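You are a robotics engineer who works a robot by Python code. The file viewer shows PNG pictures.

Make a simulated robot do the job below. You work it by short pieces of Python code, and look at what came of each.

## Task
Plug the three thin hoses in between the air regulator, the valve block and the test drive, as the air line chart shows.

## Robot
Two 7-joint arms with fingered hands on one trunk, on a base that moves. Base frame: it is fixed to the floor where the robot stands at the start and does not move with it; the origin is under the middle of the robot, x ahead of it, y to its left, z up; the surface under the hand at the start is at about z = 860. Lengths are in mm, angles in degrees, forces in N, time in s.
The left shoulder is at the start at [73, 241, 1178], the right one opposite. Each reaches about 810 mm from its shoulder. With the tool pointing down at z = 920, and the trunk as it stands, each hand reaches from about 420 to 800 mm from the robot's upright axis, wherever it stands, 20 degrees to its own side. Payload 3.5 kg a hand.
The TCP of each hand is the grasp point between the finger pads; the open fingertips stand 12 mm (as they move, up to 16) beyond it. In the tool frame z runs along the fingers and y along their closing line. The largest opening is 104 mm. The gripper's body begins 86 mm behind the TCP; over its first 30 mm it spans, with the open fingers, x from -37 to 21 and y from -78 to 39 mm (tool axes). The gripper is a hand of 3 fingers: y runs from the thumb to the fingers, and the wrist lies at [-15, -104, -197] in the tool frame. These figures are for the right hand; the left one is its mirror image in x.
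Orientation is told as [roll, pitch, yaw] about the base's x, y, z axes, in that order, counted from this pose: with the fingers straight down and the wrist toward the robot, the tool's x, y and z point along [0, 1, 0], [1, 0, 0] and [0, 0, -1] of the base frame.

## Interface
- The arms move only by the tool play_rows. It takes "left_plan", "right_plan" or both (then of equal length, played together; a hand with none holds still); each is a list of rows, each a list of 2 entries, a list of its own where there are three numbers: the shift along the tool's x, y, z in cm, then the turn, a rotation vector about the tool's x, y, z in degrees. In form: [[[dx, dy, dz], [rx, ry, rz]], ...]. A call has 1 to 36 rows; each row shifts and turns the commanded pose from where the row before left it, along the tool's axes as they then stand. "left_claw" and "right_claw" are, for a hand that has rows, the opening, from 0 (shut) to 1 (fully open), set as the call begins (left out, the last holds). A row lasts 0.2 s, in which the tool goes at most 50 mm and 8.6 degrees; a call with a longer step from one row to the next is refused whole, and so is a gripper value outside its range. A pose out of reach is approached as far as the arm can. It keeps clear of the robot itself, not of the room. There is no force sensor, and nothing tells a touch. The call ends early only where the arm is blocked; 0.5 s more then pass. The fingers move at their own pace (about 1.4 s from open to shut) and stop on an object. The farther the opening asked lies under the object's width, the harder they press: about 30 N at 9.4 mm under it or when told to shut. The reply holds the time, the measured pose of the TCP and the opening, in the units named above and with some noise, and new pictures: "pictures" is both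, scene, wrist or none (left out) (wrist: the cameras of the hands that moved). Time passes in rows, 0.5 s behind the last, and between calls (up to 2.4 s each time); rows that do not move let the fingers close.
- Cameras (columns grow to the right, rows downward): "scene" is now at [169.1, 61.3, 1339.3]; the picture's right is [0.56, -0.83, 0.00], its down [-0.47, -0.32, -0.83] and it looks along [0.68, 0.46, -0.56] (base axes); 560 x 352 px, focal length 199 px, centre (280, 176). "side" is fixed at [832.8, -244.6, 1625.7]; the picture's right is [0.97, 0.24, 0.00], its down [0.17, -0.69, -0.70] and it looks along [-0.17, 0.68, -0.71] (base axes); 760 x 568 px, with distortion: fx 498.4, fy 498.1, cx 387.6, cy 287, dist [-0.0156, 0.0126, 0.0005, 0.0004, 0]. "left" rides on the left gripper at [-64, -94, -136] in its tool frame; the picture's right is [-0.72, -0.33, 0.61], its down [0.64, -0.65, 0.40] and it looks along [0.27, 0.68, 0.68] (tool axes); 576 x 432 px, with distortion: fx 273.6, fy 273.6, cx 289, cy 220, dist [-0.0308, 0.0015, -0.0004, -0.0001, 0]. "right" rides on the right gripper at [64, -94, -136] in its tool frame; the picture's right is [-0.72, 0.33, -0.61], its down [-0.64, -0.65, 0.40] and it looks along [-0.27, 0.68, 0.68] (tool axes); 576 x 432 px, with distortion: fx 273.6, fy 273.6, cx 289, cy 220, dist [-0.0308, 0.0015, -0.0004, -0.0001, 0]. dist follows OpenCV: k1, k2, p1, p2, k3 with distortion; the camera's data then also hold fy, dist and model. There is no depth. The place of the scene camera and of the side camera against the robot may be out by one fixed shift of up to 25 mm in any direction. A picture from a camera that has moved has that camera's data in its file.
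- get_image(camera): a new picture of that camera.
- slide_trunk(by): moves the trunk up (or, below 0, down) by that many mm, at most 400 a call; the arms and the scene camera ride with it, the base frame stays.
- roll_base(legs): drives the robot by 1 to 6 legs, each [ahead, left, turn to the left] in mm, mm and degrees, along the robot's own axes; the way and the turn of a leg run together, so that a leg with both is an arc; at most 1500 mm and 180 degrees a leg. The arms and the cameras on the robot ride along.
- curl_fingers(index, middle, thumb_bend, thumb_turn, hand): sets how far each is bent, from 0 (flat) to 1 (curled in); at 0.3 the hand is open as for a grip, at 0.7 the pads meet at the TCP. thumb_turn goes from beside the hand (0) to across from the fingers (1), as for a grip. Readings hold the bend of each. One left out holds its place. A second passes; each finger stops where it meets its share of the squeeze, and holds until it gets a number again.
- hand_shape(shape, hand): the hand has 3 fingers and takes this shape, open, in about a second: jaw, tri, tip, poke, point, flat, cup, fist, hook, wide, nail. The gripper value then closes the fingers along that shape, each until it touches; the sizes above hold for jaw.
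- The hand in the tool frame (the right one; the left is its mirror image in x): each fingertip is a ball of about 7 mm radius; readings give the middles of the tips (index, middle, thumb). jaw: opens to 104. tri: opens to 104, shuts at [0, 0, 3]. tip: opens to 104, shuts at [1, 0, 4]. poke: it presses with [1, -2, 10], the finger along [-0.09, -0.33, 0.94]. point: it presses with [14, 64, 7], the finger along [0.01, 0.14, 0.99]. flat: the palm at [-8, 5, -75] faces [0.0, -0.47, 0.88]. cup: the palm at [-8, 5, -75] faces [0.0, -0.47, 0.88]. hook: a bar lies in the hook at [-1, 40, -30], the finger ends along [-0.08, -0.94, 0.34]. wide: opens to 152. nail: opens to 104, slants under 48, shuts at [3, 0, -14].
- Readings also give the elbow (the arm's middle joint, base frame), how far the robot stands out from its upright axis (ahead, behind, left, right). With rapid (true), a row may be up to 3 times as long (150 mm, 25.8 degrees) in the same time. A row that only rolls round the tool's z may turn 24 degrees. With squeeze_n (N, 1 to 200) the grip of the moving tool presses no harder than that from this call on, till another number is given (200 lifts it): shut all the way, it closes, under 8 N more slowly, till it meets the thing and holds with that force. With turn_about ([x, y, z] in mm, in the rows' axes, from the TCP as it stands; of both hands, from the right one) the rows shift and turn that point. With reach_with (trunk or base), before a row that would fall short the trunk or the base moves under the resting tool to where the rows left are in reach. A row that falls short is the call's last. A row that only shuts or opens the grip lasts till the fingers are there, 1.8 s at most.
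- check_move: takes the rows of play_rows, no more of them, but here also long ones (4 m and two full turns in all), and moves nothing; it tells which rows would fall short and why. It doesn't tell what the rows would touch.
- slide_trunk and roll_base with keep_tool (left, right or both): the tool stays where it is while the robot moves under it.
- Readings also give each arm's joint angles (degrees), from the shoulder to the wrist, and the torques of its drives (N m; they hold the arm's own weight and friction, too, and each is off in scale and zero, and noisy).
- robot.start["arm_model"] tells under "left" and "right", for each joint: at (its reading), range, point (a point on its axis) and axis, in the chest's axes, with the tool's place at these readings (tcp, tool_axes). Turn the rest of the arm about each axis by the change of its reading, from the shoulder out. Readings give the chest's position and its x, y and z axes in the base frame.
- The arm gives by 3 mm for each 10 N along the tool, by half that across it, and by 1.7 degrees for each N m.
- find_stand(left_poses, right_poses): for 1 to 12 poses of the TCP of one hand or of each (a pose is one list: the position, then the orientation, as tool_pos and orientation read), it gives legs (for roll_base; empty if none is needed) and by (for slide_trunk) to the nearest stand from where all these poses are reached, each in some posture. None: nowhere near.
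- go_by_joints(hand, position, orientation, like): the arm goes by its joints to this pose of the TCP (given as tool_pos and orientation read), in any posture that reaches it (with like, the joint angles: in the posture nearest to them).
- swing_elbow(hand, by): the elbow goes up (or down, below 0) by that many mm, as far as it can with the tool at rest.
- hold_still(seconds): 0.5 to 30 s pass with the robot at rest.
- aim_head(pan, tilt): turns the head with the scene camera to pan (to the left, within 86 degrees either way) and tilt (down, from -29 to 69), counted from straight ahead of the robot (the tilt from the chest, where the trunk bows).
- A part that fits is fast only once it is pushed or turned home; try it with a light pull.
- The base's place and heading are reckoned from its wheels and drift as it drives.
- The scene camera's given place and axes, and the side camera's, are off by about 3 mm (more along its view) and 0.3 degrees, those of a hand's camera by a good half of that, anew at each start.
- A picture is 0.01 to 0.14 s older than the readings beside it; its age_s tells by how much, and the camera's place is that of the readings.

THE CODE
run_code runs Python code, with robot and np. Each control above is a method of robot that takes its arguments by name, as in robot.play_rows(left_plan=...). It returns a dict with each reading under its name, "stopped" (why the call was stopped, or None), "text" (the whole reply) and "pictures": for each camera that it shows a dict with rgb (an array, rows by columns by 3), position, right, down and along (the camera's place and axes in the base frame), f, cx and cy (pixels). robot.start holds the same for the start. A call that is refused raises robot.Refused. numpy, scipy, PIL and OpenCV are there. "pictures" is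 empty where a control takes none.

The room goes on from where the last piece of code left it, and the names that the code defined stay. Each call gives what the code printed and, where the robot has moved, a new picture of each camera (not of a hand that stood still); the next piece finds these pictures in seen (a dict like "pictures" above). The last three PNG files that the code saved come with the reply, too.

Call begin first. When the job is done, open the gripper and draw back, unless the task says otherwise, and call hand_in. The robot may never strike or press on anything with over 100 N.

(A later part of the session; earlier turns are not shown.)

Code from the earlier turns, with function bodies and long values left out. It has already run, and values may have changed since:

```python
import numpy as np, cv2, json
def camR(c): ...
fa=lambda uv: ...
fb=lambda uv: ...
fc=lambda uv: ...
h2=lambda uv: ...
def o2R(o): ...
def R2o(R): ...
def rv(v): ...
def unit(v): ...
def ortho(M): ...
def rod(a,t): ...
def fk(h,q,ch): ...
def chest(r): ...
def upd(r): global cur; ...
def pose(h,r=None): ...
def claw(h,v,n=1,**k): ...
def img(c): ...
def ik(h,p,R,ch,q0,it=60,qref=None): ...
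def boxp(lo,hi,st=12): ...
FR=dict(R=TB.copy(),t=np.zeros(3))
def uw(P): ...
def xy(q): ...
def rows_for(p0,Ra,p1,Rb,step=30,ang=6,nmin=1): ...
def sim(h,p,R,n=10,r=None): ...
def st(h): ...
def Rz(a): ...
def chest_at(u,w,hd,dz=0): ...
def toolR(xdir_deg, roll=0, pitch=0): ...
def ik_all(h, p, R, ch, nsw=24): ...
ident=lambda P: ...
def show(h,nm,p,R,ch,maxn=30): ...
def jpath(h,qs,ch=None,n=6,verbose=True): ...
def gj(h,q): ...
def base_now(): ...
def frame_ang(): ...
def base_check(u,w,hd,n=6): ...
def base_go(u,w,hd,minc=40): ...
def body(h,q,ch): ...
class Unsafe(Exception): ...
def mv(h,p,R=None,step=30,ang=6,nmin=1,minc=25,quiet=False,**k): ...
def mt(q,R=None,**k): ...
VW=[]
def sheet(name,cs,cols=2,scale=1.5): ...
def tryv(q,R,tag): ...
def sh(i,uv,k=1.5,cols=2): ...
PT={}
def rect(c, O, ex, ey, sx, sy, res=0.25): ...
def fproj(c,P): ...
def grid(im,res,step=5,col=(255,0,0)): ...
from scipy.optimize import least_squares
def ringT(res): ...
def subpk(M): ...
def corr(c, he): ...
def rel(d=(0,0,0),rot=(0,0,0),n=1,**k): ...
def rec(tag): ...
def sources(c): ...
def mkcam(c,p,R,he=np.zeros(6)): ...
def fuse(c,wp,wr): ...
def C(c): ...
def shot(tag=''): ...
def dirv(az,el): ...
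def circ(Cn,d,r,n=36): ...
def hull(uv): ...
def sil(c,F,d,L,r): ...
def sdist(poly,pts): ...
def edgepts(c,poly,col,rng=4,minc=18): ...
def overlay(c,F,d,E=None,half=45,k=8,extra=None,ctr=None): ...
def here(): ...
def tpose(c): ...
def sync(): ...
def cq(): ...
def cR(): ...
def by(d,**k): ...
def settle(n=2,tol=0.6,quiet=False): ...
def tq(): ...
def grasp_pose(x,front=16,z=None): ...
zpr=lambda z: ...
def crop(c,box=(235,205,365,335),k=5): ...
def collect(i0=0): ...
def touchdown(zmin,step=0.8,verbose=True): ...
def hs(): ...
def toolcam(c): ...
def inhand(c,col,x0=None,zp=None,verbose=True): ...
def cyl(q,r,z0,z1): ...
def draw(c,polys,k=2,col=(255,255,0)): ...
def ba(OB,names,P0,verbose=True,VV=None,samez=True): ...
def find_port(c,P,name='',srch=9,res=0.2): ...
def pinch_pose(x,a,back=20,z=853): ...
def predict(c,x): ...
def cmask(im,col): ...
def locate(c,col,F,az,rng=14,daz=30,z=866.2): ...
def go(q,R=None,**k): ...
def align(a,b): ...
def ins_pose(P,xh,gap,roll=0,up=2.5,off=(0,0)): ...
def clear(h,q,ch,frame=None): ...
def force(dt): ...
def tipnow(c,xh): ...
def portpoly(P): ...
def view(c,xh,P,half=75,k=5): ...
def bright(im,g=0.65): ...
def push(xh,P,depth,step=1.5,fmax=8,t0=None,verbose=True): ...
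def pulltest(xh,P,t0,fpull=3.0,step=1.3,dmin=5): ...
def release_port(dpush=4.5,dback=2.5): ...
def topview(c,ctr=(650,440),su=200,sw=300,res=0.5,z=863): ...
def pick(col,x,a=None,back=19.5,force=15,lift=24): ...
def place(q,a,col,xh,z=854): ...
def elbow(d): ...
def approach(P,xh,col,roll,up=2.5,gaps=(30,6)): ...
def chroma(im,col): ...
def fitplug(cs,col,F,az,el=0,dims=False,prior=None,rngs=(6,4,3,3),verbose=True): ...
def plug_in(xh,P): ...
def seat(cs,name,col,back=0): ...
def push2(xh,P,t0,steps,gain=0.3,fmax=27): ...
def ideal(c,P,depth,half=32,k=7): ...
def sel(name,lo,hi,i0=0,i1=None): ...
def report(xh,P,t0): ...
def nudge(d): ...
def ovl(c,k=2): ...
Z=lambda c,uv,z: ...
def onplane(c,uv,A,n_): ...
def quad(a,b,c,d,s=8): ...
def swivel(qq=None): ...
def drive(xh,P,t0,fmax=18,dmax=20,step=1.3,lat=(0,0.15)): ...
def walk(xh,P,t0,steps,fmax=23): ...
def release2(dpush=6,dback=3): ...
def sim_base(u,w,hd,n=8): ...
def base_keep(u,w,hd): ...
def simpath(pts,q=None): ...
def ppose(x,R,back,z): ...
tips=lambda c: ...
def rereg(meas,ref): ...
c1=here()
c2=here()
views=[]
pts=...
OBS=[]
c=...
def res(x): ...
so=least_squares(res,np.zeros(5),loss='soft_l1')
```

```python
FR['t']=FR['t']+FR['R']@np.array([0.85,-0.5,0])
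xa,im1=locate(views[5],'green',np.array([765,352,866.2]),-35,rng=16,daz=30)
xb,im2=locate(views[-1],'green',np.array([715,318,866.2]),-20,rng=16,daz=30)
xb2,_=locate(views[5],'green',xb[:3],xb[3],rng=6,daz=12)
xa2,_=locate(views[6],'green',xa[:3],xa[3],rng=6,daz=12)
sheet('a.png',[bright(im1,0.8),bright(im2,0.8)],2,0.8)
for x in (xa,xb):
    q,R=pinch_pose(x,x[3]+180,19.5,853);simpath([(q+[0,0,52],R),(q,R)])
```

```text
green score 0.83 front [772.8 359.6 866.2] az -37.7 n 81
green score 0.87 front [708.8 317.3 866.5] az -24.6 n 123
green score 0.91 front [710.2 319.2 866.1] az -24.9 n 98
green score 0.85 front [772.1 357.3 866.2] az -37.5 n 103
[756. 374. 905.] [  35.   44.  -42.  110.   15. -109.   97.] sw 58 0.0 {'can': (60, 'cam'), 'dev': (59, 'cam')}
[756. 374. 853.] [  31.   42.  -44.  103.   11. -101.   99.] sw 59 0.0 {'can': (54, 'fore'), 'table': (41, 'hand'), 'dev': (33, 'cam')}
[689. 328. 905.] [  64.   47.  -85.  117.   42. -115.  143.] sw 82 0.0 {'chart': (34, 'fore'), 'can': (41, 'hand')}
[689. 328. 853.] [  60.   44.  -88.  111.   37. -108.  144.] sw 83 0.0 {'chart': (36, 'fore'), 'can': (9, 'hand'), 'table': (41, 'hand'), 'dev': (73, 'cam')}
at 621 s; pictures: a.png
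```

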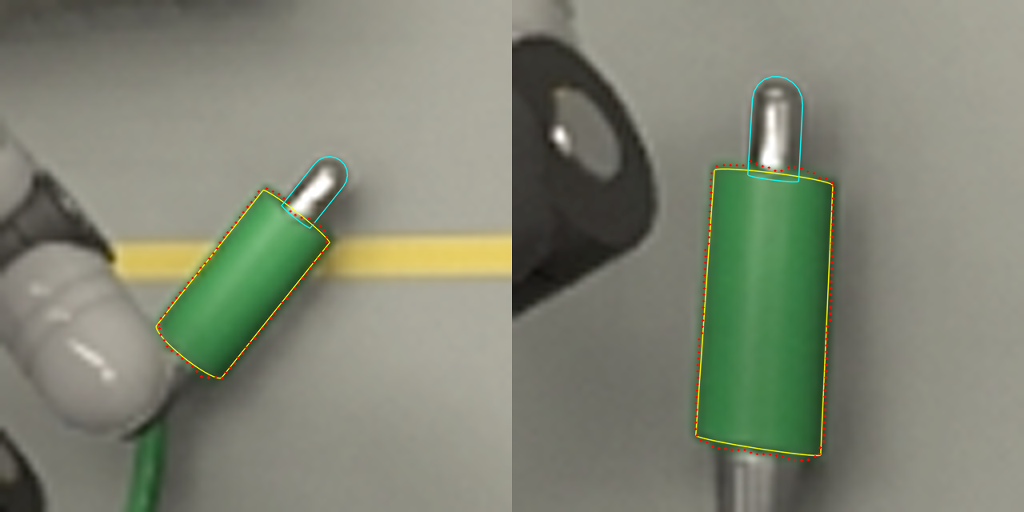

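```python
xa=(xa+xa2)/2;claw('left',0.21)
q,R=pinch_pose(xa,150,19.5,900)
go((735,360,915),toolR(125,3),step=15,minc=30)
go(q,R,step=12,minc=30);c=settle();print(swivel())
x2,im=locate(c,'green',xa[:3],xa[3],rng=6,daz=12)
sheet('a.png',[bright(im,0.8)],1,1)
```

```text
at [733.2 360.3 917.4] err [-1.8  0.3  2.4] q [  33.   52.  -43.  119.   23. -100.   89.] dqsim 1.0 can (92, 'hand')
at [755.7 374.2 901. ] err [0.8 1.5 1. ] q [  36.   41.  -42.  106.   14. -113.  103.] dqsim 1.0 dev (45, 'cam')
settled, left [-0.3 -0.7 -0.8] [0.2 0.1 0. ]
57
green score 0.84 front [771.8 358.6 866.2] az -37.8 n 107
at 626 s; pictures: scene, left, side, a.png
```

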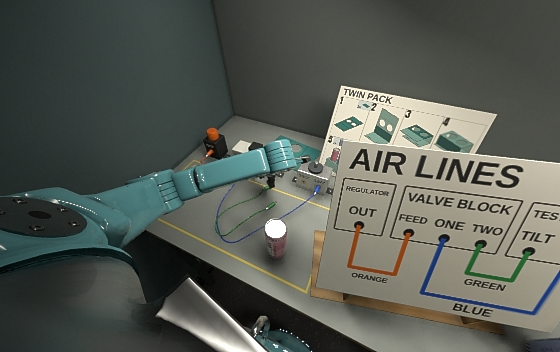

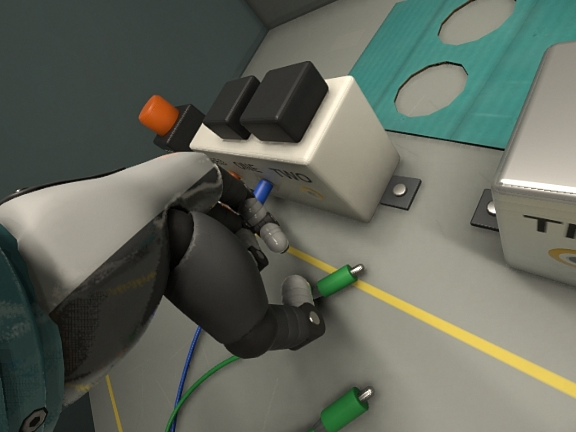

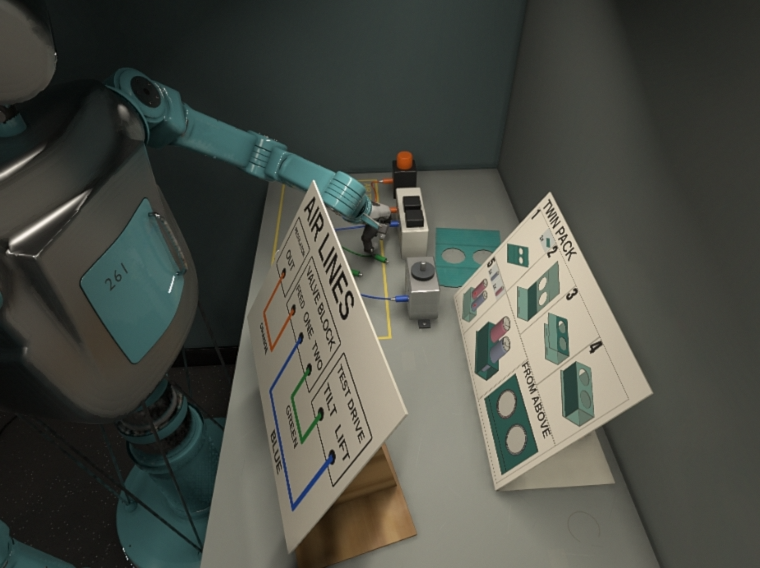

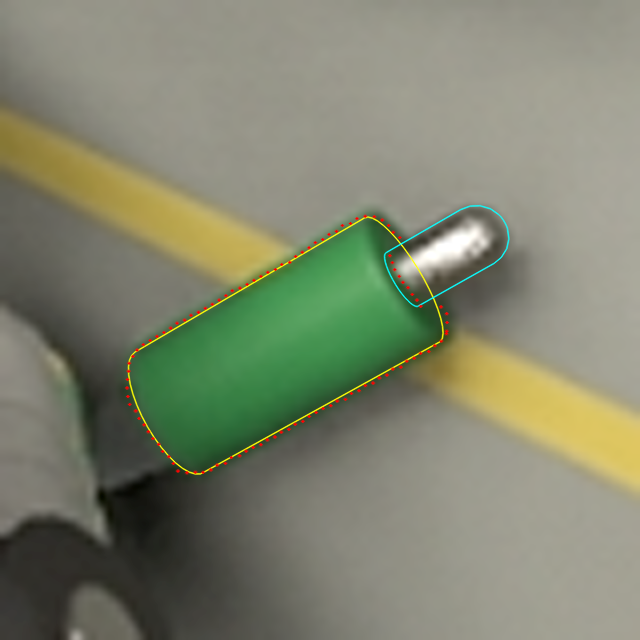

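```python
def pick2(col,x,a=None,back=19.5,force=20,lift=24,R=None):
    a=x[3]+180 if a is None else a
    q,R=pinch_pose(x,a,back,866);go(q,R,step=10);c=settle()
    x2,im0=locate(c,col,x[:3],x[3],rng=4,daz=9)
    if np.linalg.norm(x2[:2]-x[:2])<3: x=x.copy();x[:2]=(x[:2]+x2[:2])/2
    else: print('kept the earlier fit')
    q,R=pinch_pose(x,a,back,856.5);go(q,R,step=6,minc=20);c1=settle(quiet=True)
    for i in range(8):
        z=uw(c1['tp'])[2]
        if z<853.0 or cq()[2]<851: break
        nudge((0,0,-min(1.5,max(0.6,z-852.7))));c1=here()
    print('down at',cq(),uw(c1['tp']))
    claw('left',0.0,n=1,squeeze_n=6);upd(robot.hold_still(seconds=0.5));hs()
    claw('left',0.0,n=3,squeeze_n=force);c2=here();hs()
    x0=np.array([back+3,-1.5,12.5,0,0]);xa,im1=inhand(c2,col,x0)
    by((0,0,lift),step=8,minc=20);c3=here();hs();xh,im2=inhand(c3,col,xa)
    sheet('a.png',[bright(i_,0.8) for i_ in(im0,im1,im2)],3,1)
    return xh
xh=pick2('green',x2,a=148,back=19.5,force=20)
```

```text
at [755.5 372.8 867.2] err [ 1.1 -0.2  1.2] q [  34.   41.  -45.  104.   13. -107.  104.] dqsim 1.0 dev (29, 'cam')
settled, left [ 0.1  0.5 -0.5] [0.2 0.  0. ]
green score 0.77 front [772.2 357.5 866.1] az -38.2 n 92
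at [753.3 371.6 857.2] err [-1.3 -0.8  0.7] q [  34.   40.  -46.  102.   12. -106.  104.] dqsim 0.0 dev (25, 'cam')
down at [754.6 372.4 851.9] [754.5 373.1 852.9]
w 8.8 [[-4.5, 9.7, -14.4], [9.5, -4.4, -54.1], [-3.7, -14.3, -14.8]] [0.75, 0.97, 0.5, 1.0]
w 7.1 [[-2.7, 9.0, -12.7], [9.1, -2.1, -58.4], [-2.8, -12.0, -16.2]] [0.75, 1.0, 0.5, 1.0]
in hand: front [22.8 -1.7 12.9] az,el [-1.1 -1.2] tip [33.  -1.9 12.7] fingers mid [ 2.8 -1.5 14.4] n 95
at [754.1 371.3 875.8] err [-0.5 -1.2 -0.1] q [  34.   41.  -44.  105.   13. -108.  103.] dqsim 1.0 dev (33, 'cam')
w 6.0 [[-2.7, 9.0, -12.7], [8.9, -1.5, -58.6], [-2.8, -12.0, -16.2]] [0.75, 1.0, 0.5, 1.0]
in hand: front [22.6 -2.1 12.3] az,el [-2.2 -1.9] tip [32.8 -2.5 11.9] fingers mid [ 2.8 -1.5 14.4] n 96
at 635 s; pictures: scene, left, side, a.png
```

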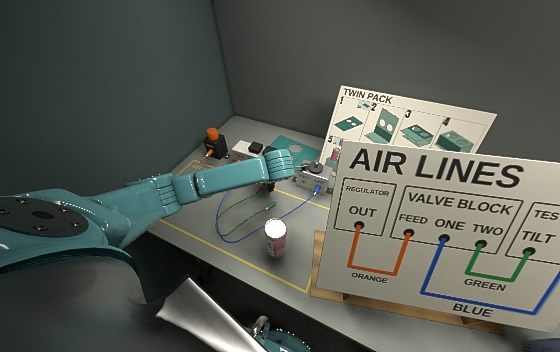

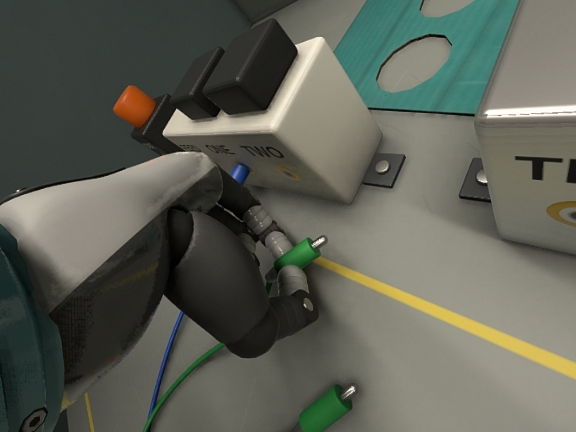

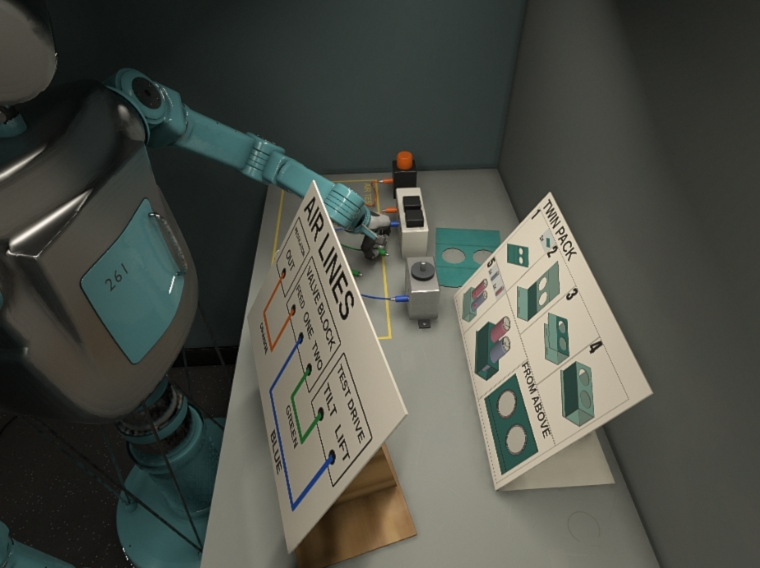

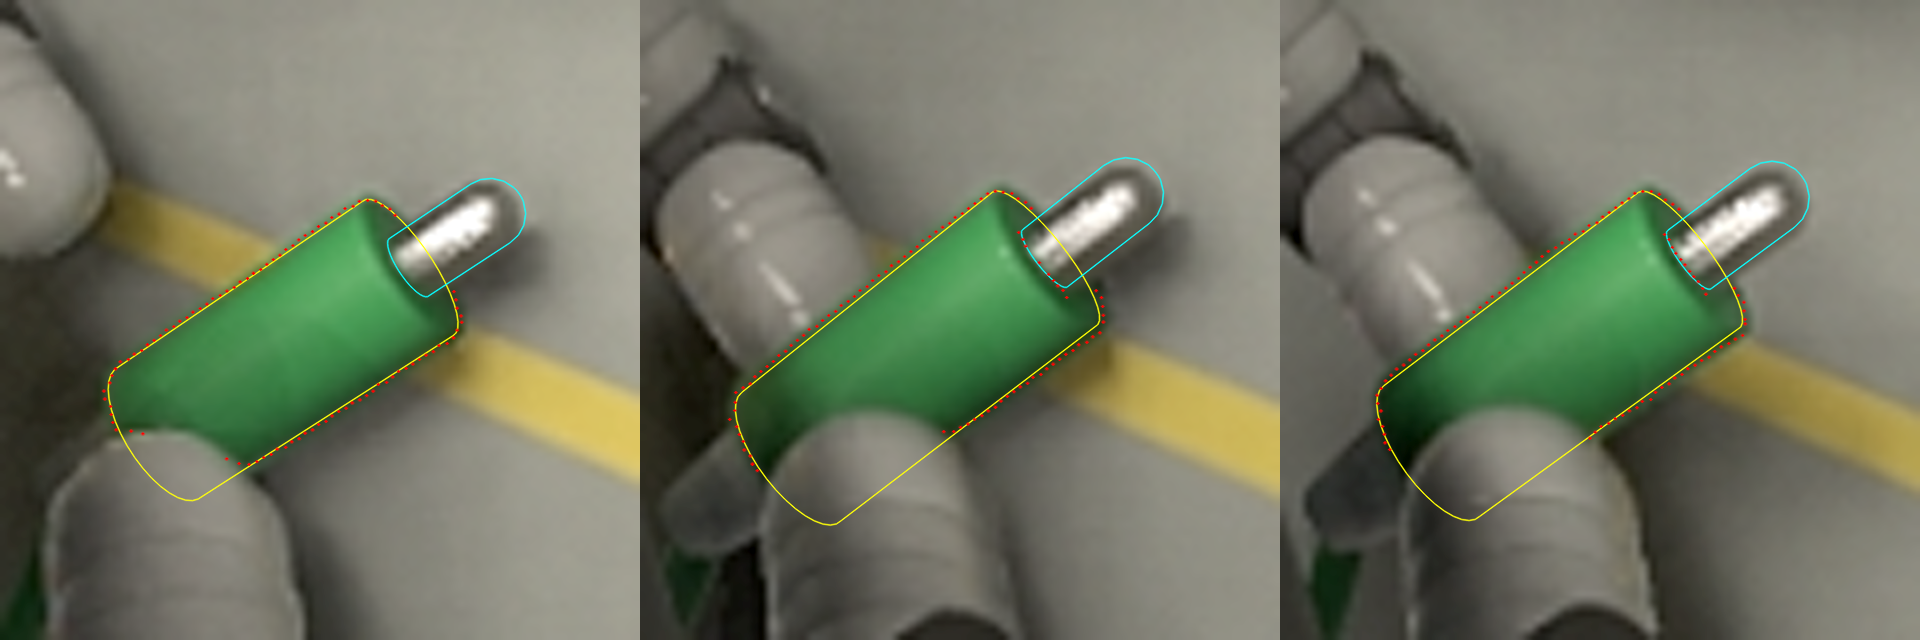

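```python
for i in range(len(VW)-14,len(VW)):
    c=C(VW[i]);f=find_port(c,PT['TWO'],'TWO',srch=5)
    if f and f[1]>0.75: print(i,round(f[1],2),f[3]-PT['TWO'],'cam',uw(c['position']).round(0))
elbow(55);print(swivel())
P0=PT['TWO'];P=P0+[0,-0.4,1.0]
q,R=ins_pose(P,xh,28,roll=12,up=1.5);simpath([(q,R),ins_pose(P,xh,-12,roll=12,up=1.5)])
xh=approach(P,xh,'green',12,up=1.5,gaps=(28,4))
st('left')
```

```text
452 0.76 [ 0.  -0.3  0.4] cam [ 758.  258. 1001.]
453 0.78 [ 0.  -0.4  0. ] cam [ 758.  257. 1000.]
454 0.79 [ 0.  -0.8  0.3] cam [757. 257. 991.]
455 0.78 [ 0.  -0.6  1.1] cam [759. 258. 990.]
456 0.78 [ 0.   0.7 -1.3] cam [758. 257. 988.]
457 0.79 [ 0.  -1.4  1.3] cam [759. 257. 987.]
459 0.8 [ 0.   0.8 -0.1] cam [758. 258. 986.]
460 0.79 [ 0.  -0.2 -0.4] cam [758. 257. 986.]
461 0.76 [ 0.   0.4 -1. ] cam [ 757.  257. 1009.]
left uwz [753.6 373.1 876.4] o [ 0.3  0.  76.2] q [  50.8   48.8  -67.9  104.4   27.6 -103.1  117.8] w 6.0 elb [ 533.5  524.5 1114.6]
    {'chart': (110, 'fore'), 'poster': (175, 'cam'), 'can': (74, 'fore'), 'can2': (541, 'cam'), 'wall': (140, 'upper'), 'table': (63, 'hand'), 'dev': (32, 'cam')}
76
[749. 393. 887.] [  47.   49.  -53.   99.   43. -109.  140.] sw 70 0.0 {'can': (83, 'fore'), 'table': (66, 'hand'), 'dev': (30, 'cam')}
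[789. 393. 887.] [  52.   44.  -54.   87.   41. -106.  134.] sw 68 0.1 {'table': (78, 'hand'), 'dev': (53, 'cam')}
at [751.8 392.2 886.3] err [ 2.5 -0.6 -0.2] q [  47.   49.  -53.   98.   42. -109.  140.] dqsim 0.0 dev (54, 'cam')
settled, left [-0.  -0.6 -0.5] [-0.1  0.  -0. ]
in hand: front [22.5 -1.1 11.8] az,el [ 0.1 -0.9] tip [32.7 -1.1 11.7] fingers mid [ 3.2 -1.3 13.5] n 97
tip-port [-28.    1.9  -0.1] [2.4 2. ]
at [773.1 391.9 888.1] err [-0.  -0.9  0.7] q [  49.   47.  -54.   93.   41. -107.  134.] dqsim 1.0 dev (54, 'cam')
settled, left [0.5 0.2 0.2] [-0.2  0.2 -0.2]
in hand: front [22.4 -2.  11.6] az,el [-1.4 -1.7] tip [32.6 -2.2 11.4] fingers mid [ 3.5 -1.5 14.1] n 98
tip-port [-4.5 -0.3 -0. ] [-0.2  1.7]
left uwz [773.1 391.9 888.1] o [ -2.7  12.2 107.4] q [  49.4   46.9  -53.7   92.9   41.3 -106.9  133.8] w 6.0 elb [ 538.6  515.4 1112.7]
    {'chart': (160, 'fore'), 'poster': (154, 'cam'), 'can': (137, 'fore'), 'can2': (599, 'fore'), 'wall': (146, 'upper'), 'table': (78, 'hand'), 'dev': (54, 'cam')}
at 640 s; pictures: scene, left, side, a.png
```

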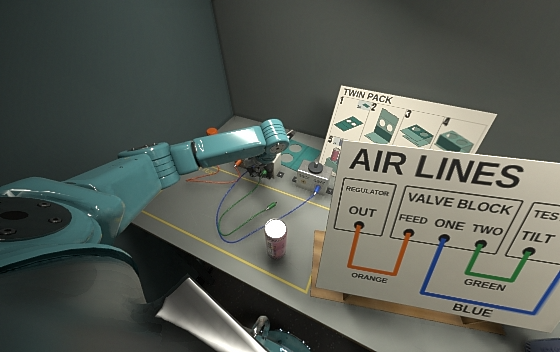

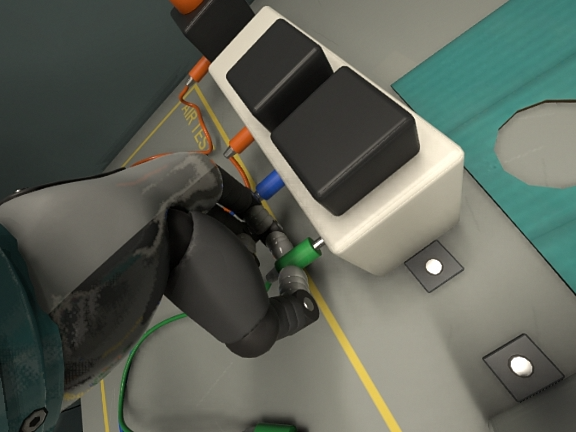

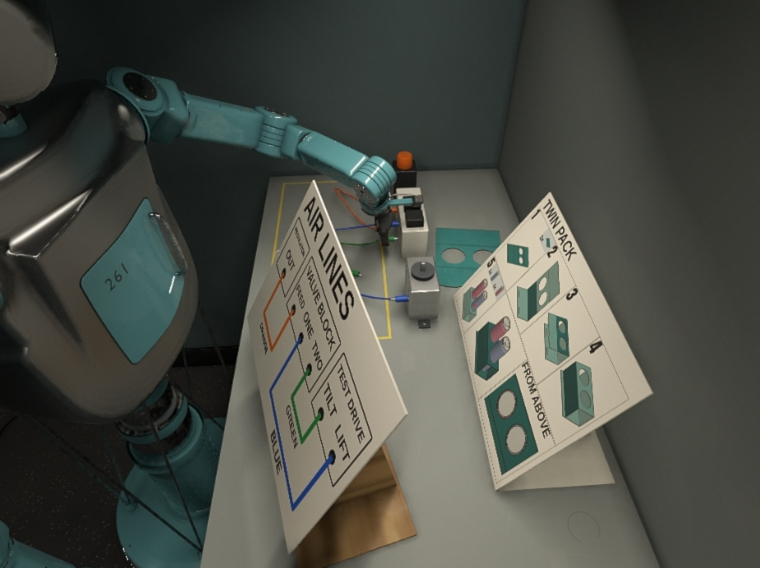

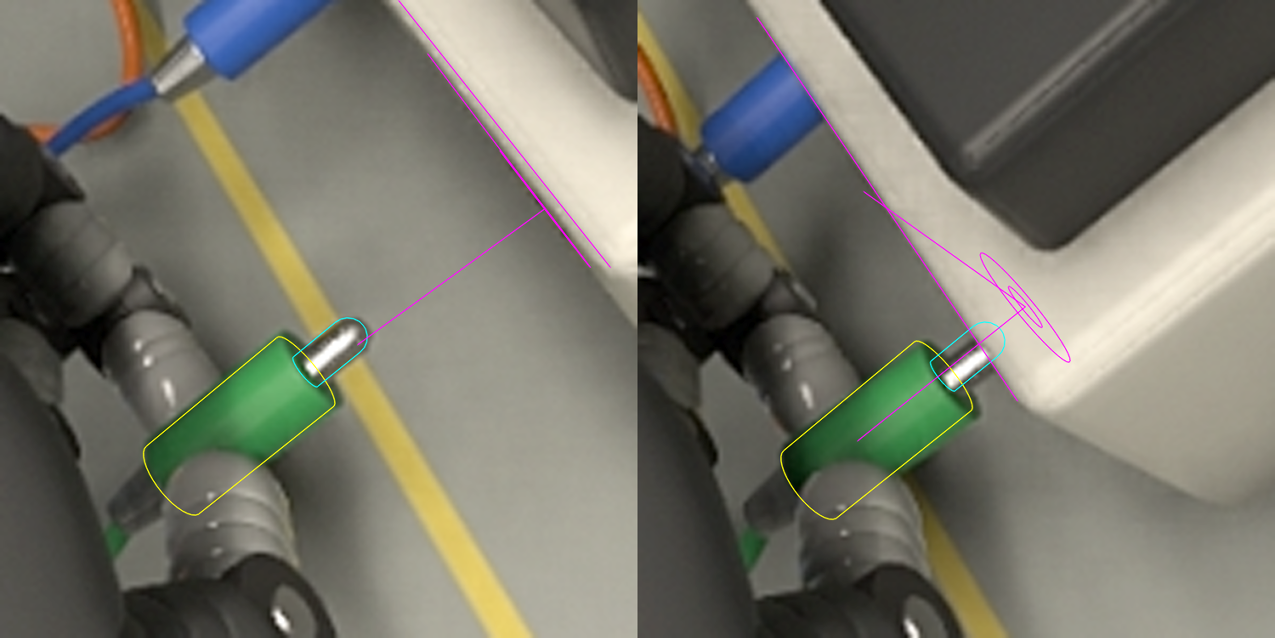

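```python
claw('left',0.0,n=2,squeeze_n=27)
c=here();xh,im=inhand(c,'green',xh);xh[0]+=0.4
q,R=ins_pose(P,xh,3.5,roll=12,up=1.5);go(q,R,step=4);c=settle(n=3,tol=0.3)
t,x=tipnow(c,xh);print('tip-port',t-P,x[3:])
sheet('b.png',[bright(im,0.8),cv2.resize(bright(view(c,xh,P),0.8),(640,640))],2,1)
t0,cs=push(xh,P,7,fmax=7)
sheet('a.png',[bright(crop(c,(255,215,345,305),5)) for c in cs[-8:]],4,1)
```

```text
in hand: front [22.3 -2.  12.3] az,el [-0.8 -1.7] tip [32.5 -2.2 12. ] fingers mid [ 3.  -1.9 14.2] n 97
at [773.3 393.7 886.4] err [-0.3  0.5 -0.1] q [  49.   47.  -54.   92.   41. -107.  134.] dqsim 0.0 dev (53, 'cam')
settled, left [-0.4  1.3 -0.1] [-0.   0.2 -0.3]
tip-port [-3.2 -1.5  0.2] [-0.2  1.8]
cmd -2.0 tip [-2.1 -0.9 -0.5] F [0. 0. 0.] dt [0. 0. 0. 0.] idx [ -3.6   8.2 -13.4] th [ -2.7 -12.8 -14.8]
cmd -0.5 tip [ 0.4 -1.4 -0.8] F [ 0.1 -0.2 -0. ] dt [0.15 0.01 0.04 0.01] idx [ -3.6   8.2 -13.4] th [ -2.7 -12.8 -14.8]
cmd 1.0 tip [ 0.5 -0.7 -0.8] F [ 1.1 -0.2  0.2] dt [ 0.27 -0.18  0.19  0.02] idx [ -3.6   8.2 -13.4] th [ -2.7 -12.8 -14.8]
cmd 2.5 tip [ 2.2 -0.  -1.3] F [ 3.1 -2.   0.4] dt [ 0.62 -0.15  0.76  0.09] idx [ -4.2   9.  -13.8] th [ -2.7 -12.8 -14.8]
cmd 4.0 tip [ 3.6 -0.7 -0.6] F [ 4.8 -1.9  0.1] dt [ 0.65 -0.44  1.01  0.08] idx [ -4.2   9.  -13.8] th [ -2.7 -12.8 -14.8]
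cmd 5.5 tip [ 4.1 -0.3 -0.1] F [ 5.7 -2.   0.6] dt [ 0.55 -0.56  1.16  0.13] idx [ -4.2   9.  -13.8] th [ -2.7 -12.8 -14.8]
cmd 7.0 tip [ 5.2 -0.1 -0.5] F [ 7.7 -2.4  0.6] dt [ 0.83 -0.76  1.53  0.21] idx [ -4.2   9.  -13.8] th [ -2.7 -12.8 -14.8]
at 647 s; pictures: scene, left, side, b.png, a.png
```

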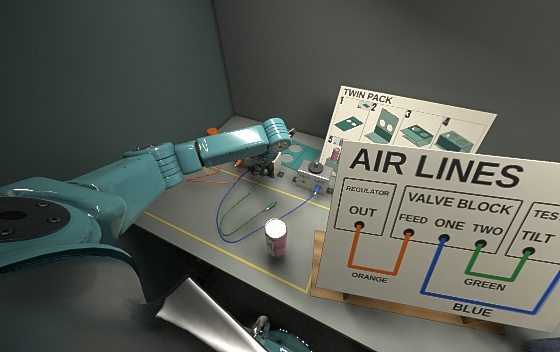

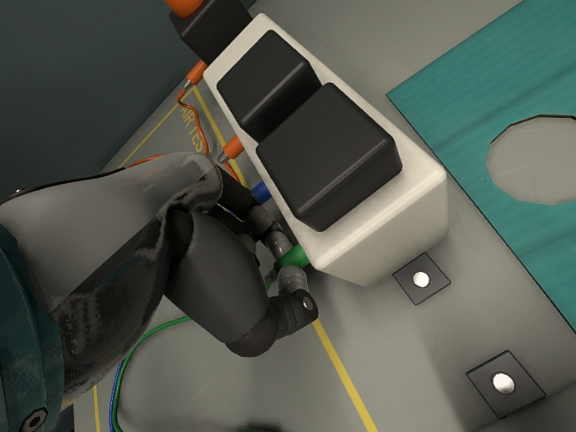

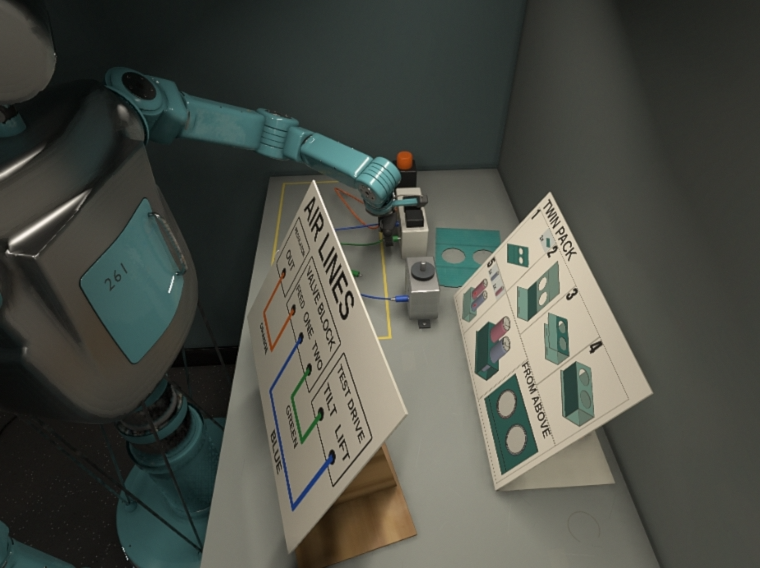

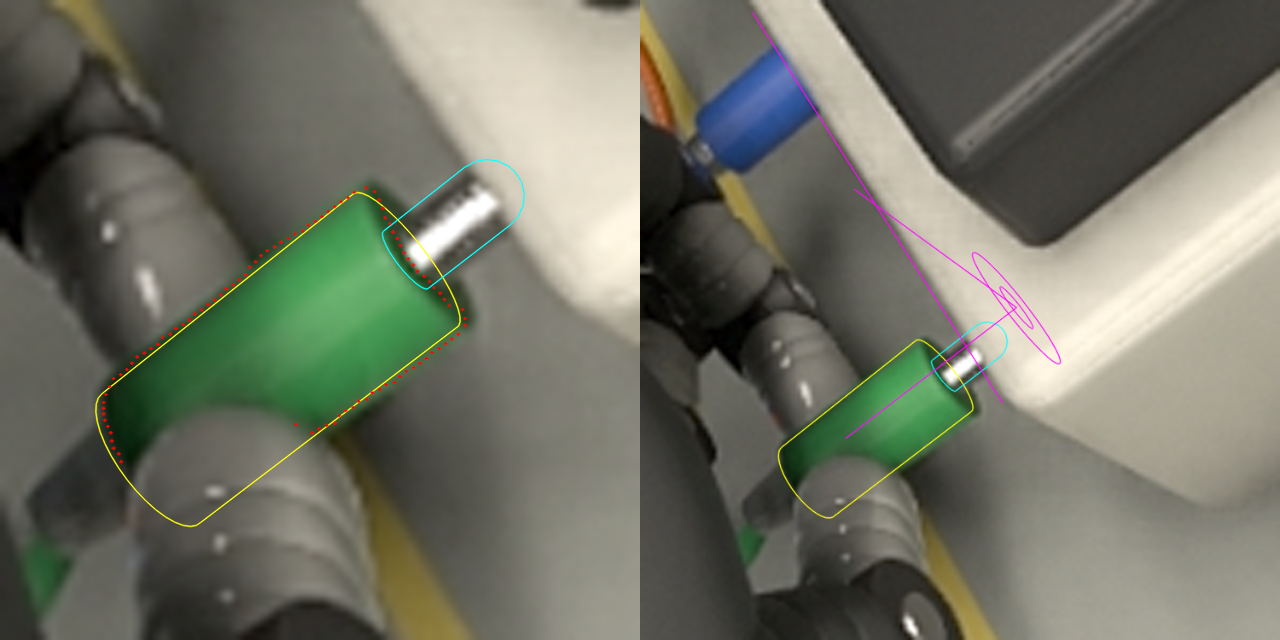

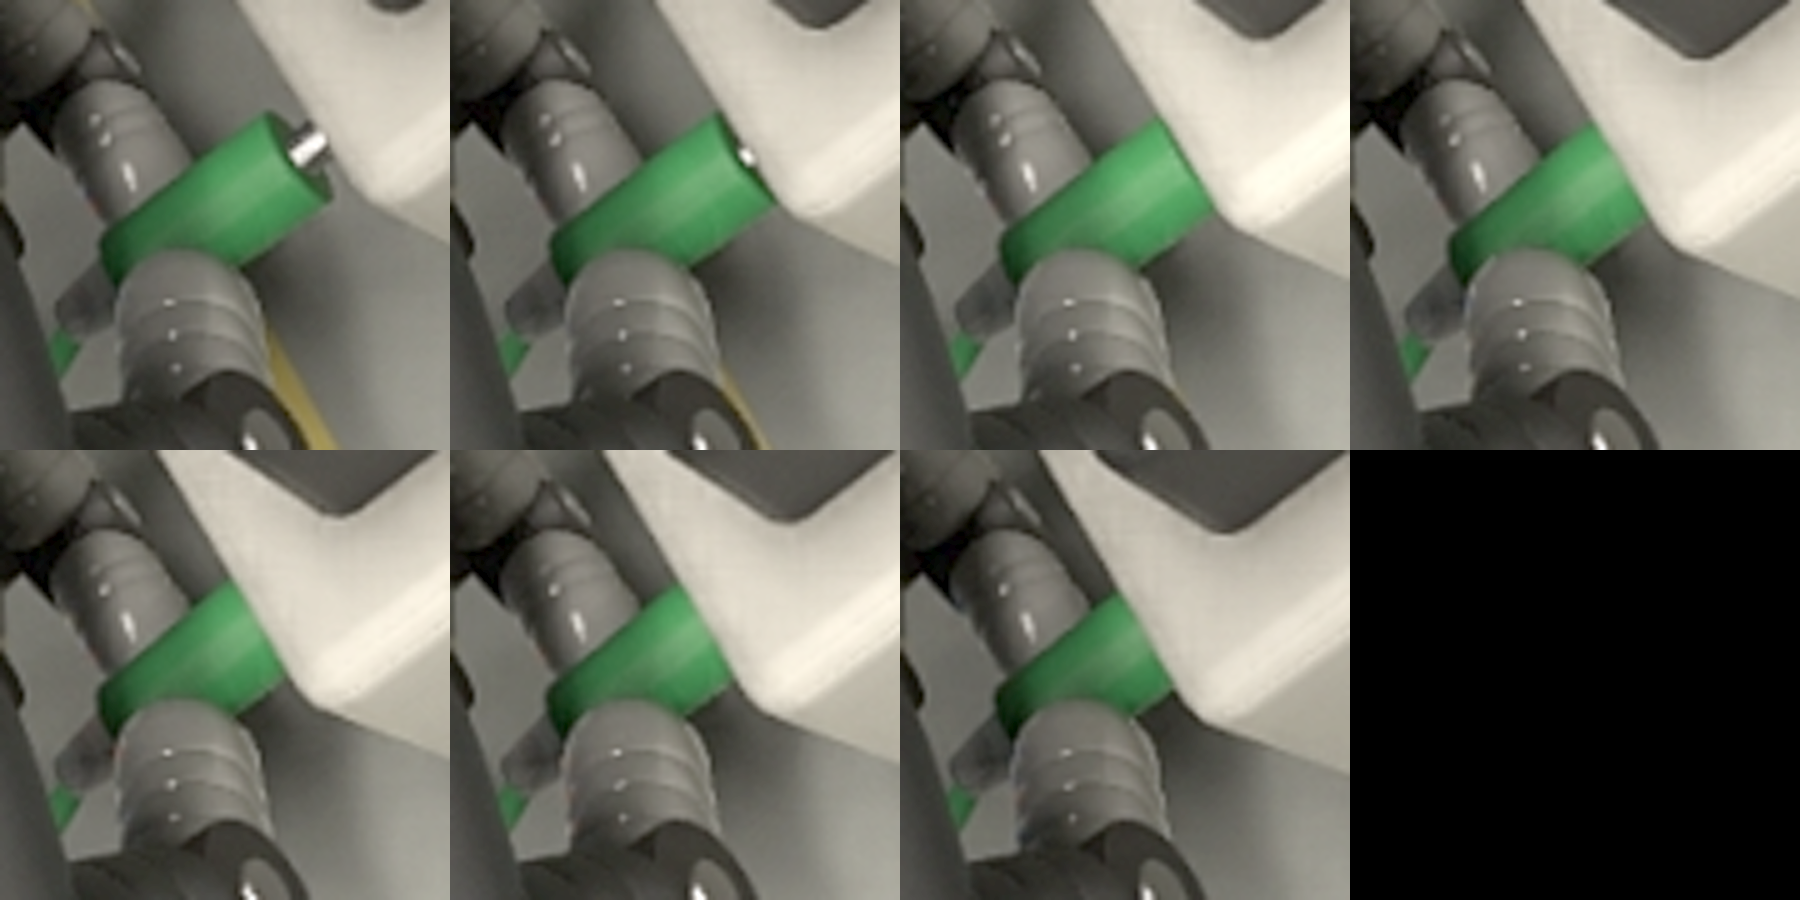

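```python
cs,snap=drive(xh,P,t0,fmax=17.5,lat=(-0.1,0.25))
if not snap:
    cs2,snap=walk(xh,P,t0,[(0.3,-0.6,0.8),(0.3,-0.4,0.8),(0.4,-0.4,0.6)]);cs+=cs2
sheet('a.png',[bright(ideal(c,P0,6.5),0.8) for c in cs[-6:]],3,1)
```

```text
cmd [ 8.3 -0.1  0.2] tip [ 5.7 -0.6 -0.5] F [ 9.8 -2.2 -0.1] idx [ -4.2   9.  -13.8] th [ -2.7 -12.8 -14.8]
cmd [ 9.6 -0.2  0.5] tip [ 5.5 -0.1 -0.4] F [ 9.9 -2.6  0.9] idx [ -4.2   9.  -13.8] th [ -2.7 -12.8 -14.8]
cmd [10.9 -0.3  0.8] tip [6.3 0.1 0.3] F [12.2 -3.   0.6] idx [ -4.2   9.  -13.8] th [ -2.7 -12.8 -14.8]
cmd [12.2 -0.4  1. ] tip [ 7.2  0.8 -0. ] F [14.2 -3.  -0.8] idx [ -4.2   9.  -13.8] th [ -2.5 -12.1 -15.4]
cmd [13.5 -0.5  1.2] tip [10.7 -0.   0.8] F [10.1 -3.   0.4] idx [ -4.2   9.  -13.8] th [ -2.5 -12.1 -15.4]
  force dropped
cmd [14.8 -0.5  1.2] tip [11.3 -0.3  0.4] F [10.4 -3.6 -0.1] idx [ -4.2   9.  -13.8] th [ -2.5 -12.1 -15.4]
cmd [16.1 -0.5  1.2] tip [11.4  0.3  0.1] F [13.4 -4.1 -1.7] idx [ -4.2   9.  -13.8] th [ -2.5 -12.1 -15.4]
cmd [17.4 -0.5  1.2] tip [11.3 -0.1  0. ] F [15.5 -3.5  0.4] idx [ -4.2   9.  -13.8] th [ -2.5 -12.1 -15.4]
at 651 s; pictures: scene, left, side, a.png
```

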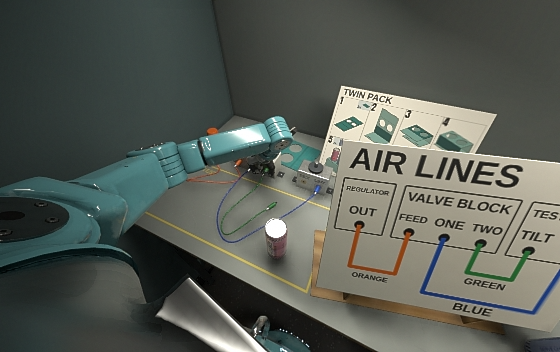

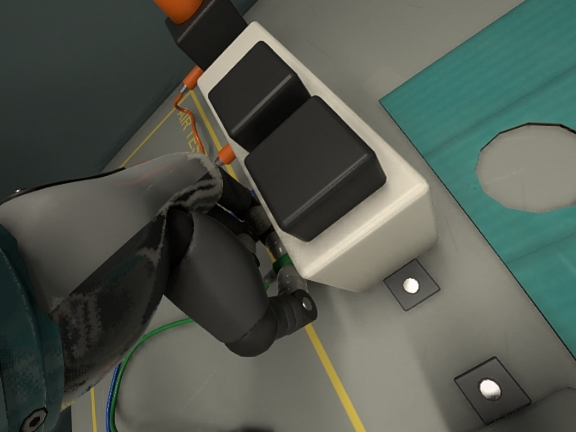

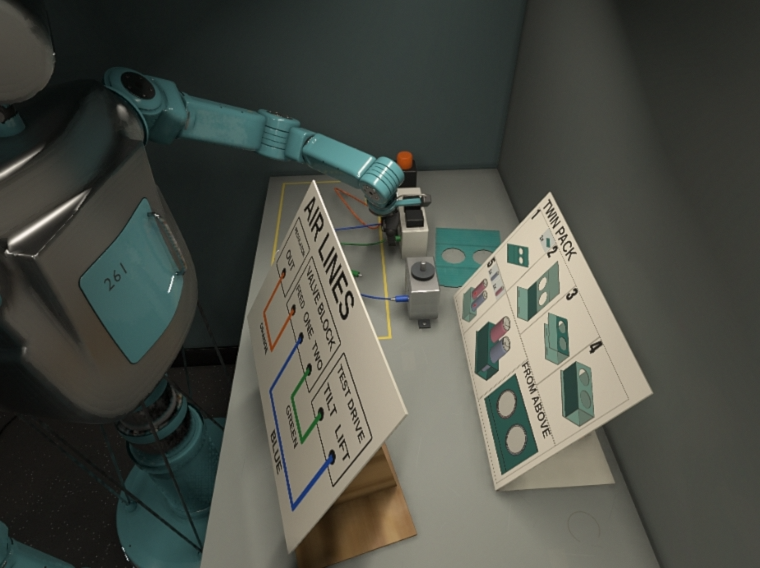

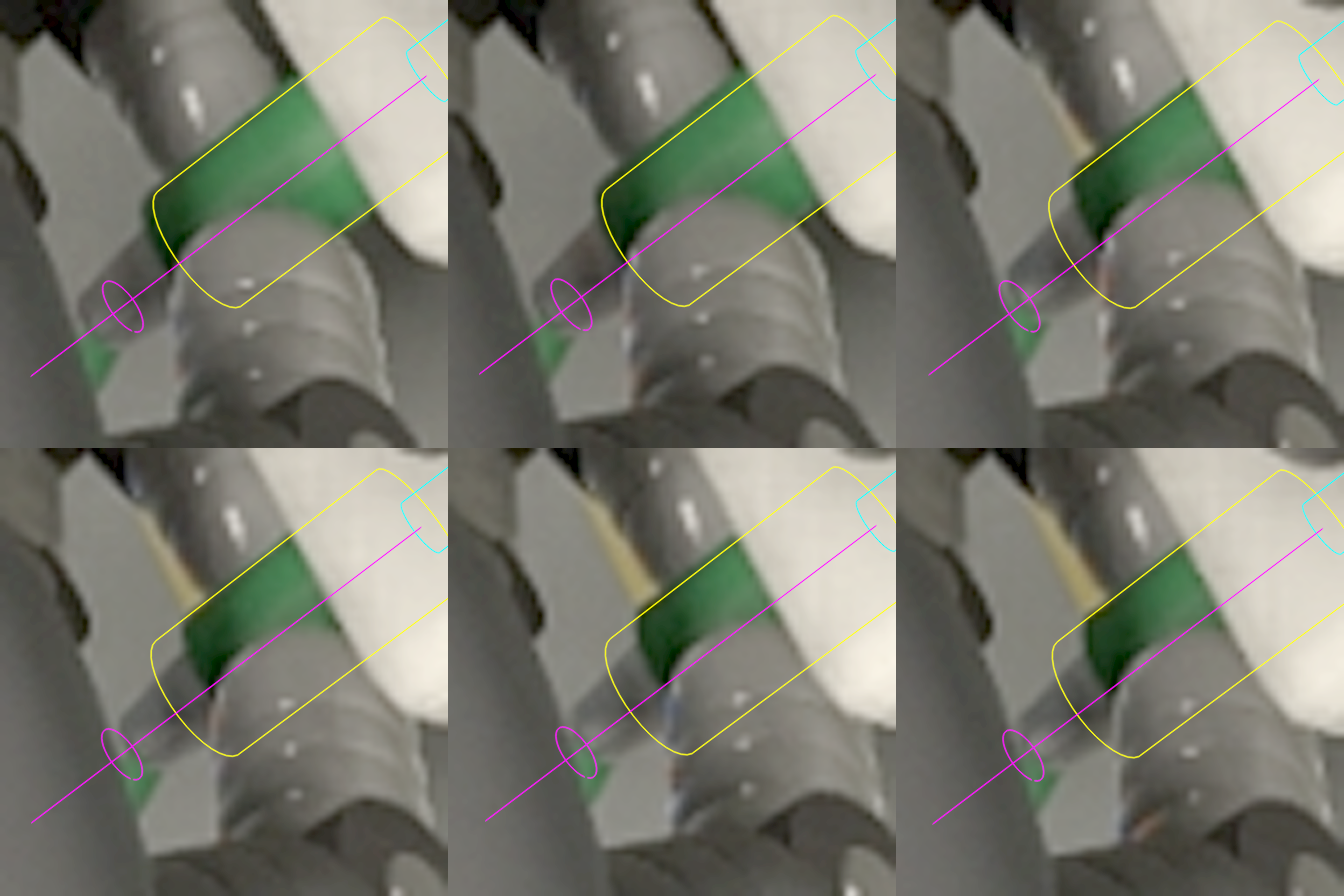

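```python
nudge((-2.5,0.3,-0.4));report(xh,P,t0)
nudge((-2.5,0.3,-0.5));report(xh,P,t0)
c=pulltest(xh,P,t0,3.0)
F=force(tq()-t0);t,x=tipnow(c,xh)
if F[0]<-2.5 and (t-P)[0]>9:
    release2(6,3)
    go((740,385,930),toolR(145,8),step=15);c1=here()
    go((745,410,935),toolR(125,5),step=15);c2=here()
    ims=seat([c1,c2],'TWO','green');ims+=seat([c1,c2],'ONE','blue')
    sheet('a.png',ims,2,0.8)
    xb2,im=locate(c1,'green',xb[:3],xb[3],rng=20,daz=36)
```

```text
cmd [14.9 -0.2  0.9] tip [11.  -0.5  0.1] F [12.3 -3.2 -0.8] idx [ -4.2   9.  -13.8] th [ -3.2 -12.2 -14.8]
cmd [12.4  0.1  0.4] tip [11.1 -0.1  0.9] F [ 7.  -2.4  0.2] idx [ -4.2   9.  -13.8] th [ -3.2 -12.2 -14.8]
cmd 11.1 tip [10.8 -0.3  1. ] F [ 5.3 -1.1  0. ]
cmd 9.8 tip [ 9.2 -0.8  0.9] F [ 0.8 -1.6  1.5]
cmd 8.5 tip [ 8.6 -1.6  1.5] F [-1.8 -2.2  0.8]
cmd 7.2 tip [ 8.  -2.3  0.3] F [-4.  -1.8 -0.1]
at 653 s; pictures: scene, side
```

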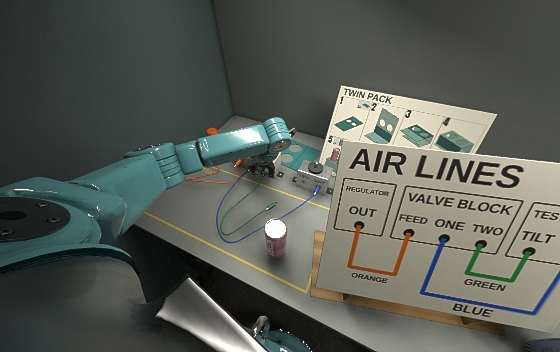

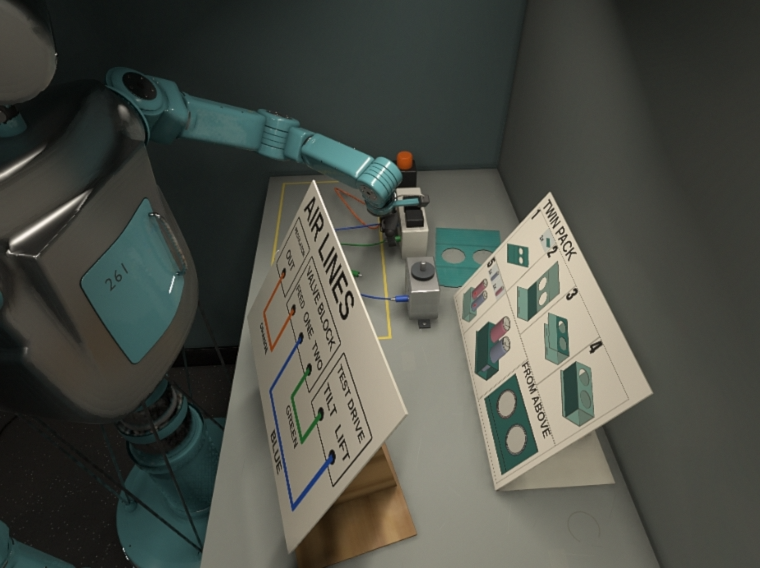

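```python
c0=here()
for i in range(4): nudge((1.8,0,0));c1,t,F=report(xh,P,t0)
sheet('b.png',[bright(ideal(c_,P0,10.2),0.8) for c_ in (cs[-1],c0,c1)],3,1)
nudge((-4,0,0));report(xh,P,t0)
claw('left',0.26);hs();zb=-cR()[:,2]
by(zb*8+[-5,0,0],step=5,quiet=True);by(zb*30+[-12,0,0],step=10,quiet=True)
go((740,385,930),toolR(145,8),step=15);c1=here()
go((745,410,935),toolR(125,5),step=15);c2=here()
ims=seat([c1,c2],'TWO','green');ims+=seat([c1,c2],'ONE','blue')
sheet('a.png',ims,2,0.8)
xb2,im=locate(c1,'green',xb[:3],xb[3],rng=20,daz=36)
```

```text
cmd [9.  0.1 0.4] tip [ 7.9 -1.7  0.2] F [-0.9 -1.2 -0.7] idx [ -4.2   9.  -13.8] th [ -4.6 -12.5 -14.8]
cmd [10.8  0.1  0.4] tip [ 8.2 -2.1  0.5] F [ 2.4 -1.3 -0.3] idx [ -4.2   9.  -13.8] th [ -4.6 -12.5 -14.8]
cmd [12.6  0.1  0.4] tip [ 8.4 -1.8  0.2] F [ 5.7 -1.9 -1.6] idx [ -4.2   9.  -13.8] th [ -4.6 -12.5 -14.8]
cmd [14.4  0.1  0.4] tip [ 9.5 -2.1  0.4] F [ 9.4 -1.7 -1. ] idx [ -4.2   9.  -13.8] th [ -3.8 -12.6 -15.1]
cmd [10.4  0.1  0.4] tip [ 9.2 -1.1 -0.3] F [ 1.3 -1.4 -0.2] idx [ -4.2   9.  -13.8] th [ -3.8 -12.6 -15.1]
w 27.8 [[-1.2, 21.3, -13.6], [8.8, -2.9, -48.0], [-2.5, -21.2, -15.1]] [0.71, 0.94, 0.5, 1.0]
at [738.9 382.9 930.5] err [-1.1 -2.1  0.5] q [  51.   57.  -58.  113.   40. -103.  111.] dqsim 1.0 dev (91, 'cam')
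at [745.5 408.  933.1] err [ 0.5 -2.  -1.9] q [ 50.  67. -61. 117.  38. -88.  94.] dqsim 2.0 wall (74, 'upper')
TWO green front-port [-0.6 -1.8  1.1] az,el [ 8.1 -8.3] [99, 97]
ONE blue front-port [-0.1 -1.3  0.6] az,el [-0.7 -1.7] [84, 64]
green score 0.92 front [708.7 315.9 866.1] az -25.7 n 119
at 662 s; pictures: scene, left, side, b.png, a.png
```

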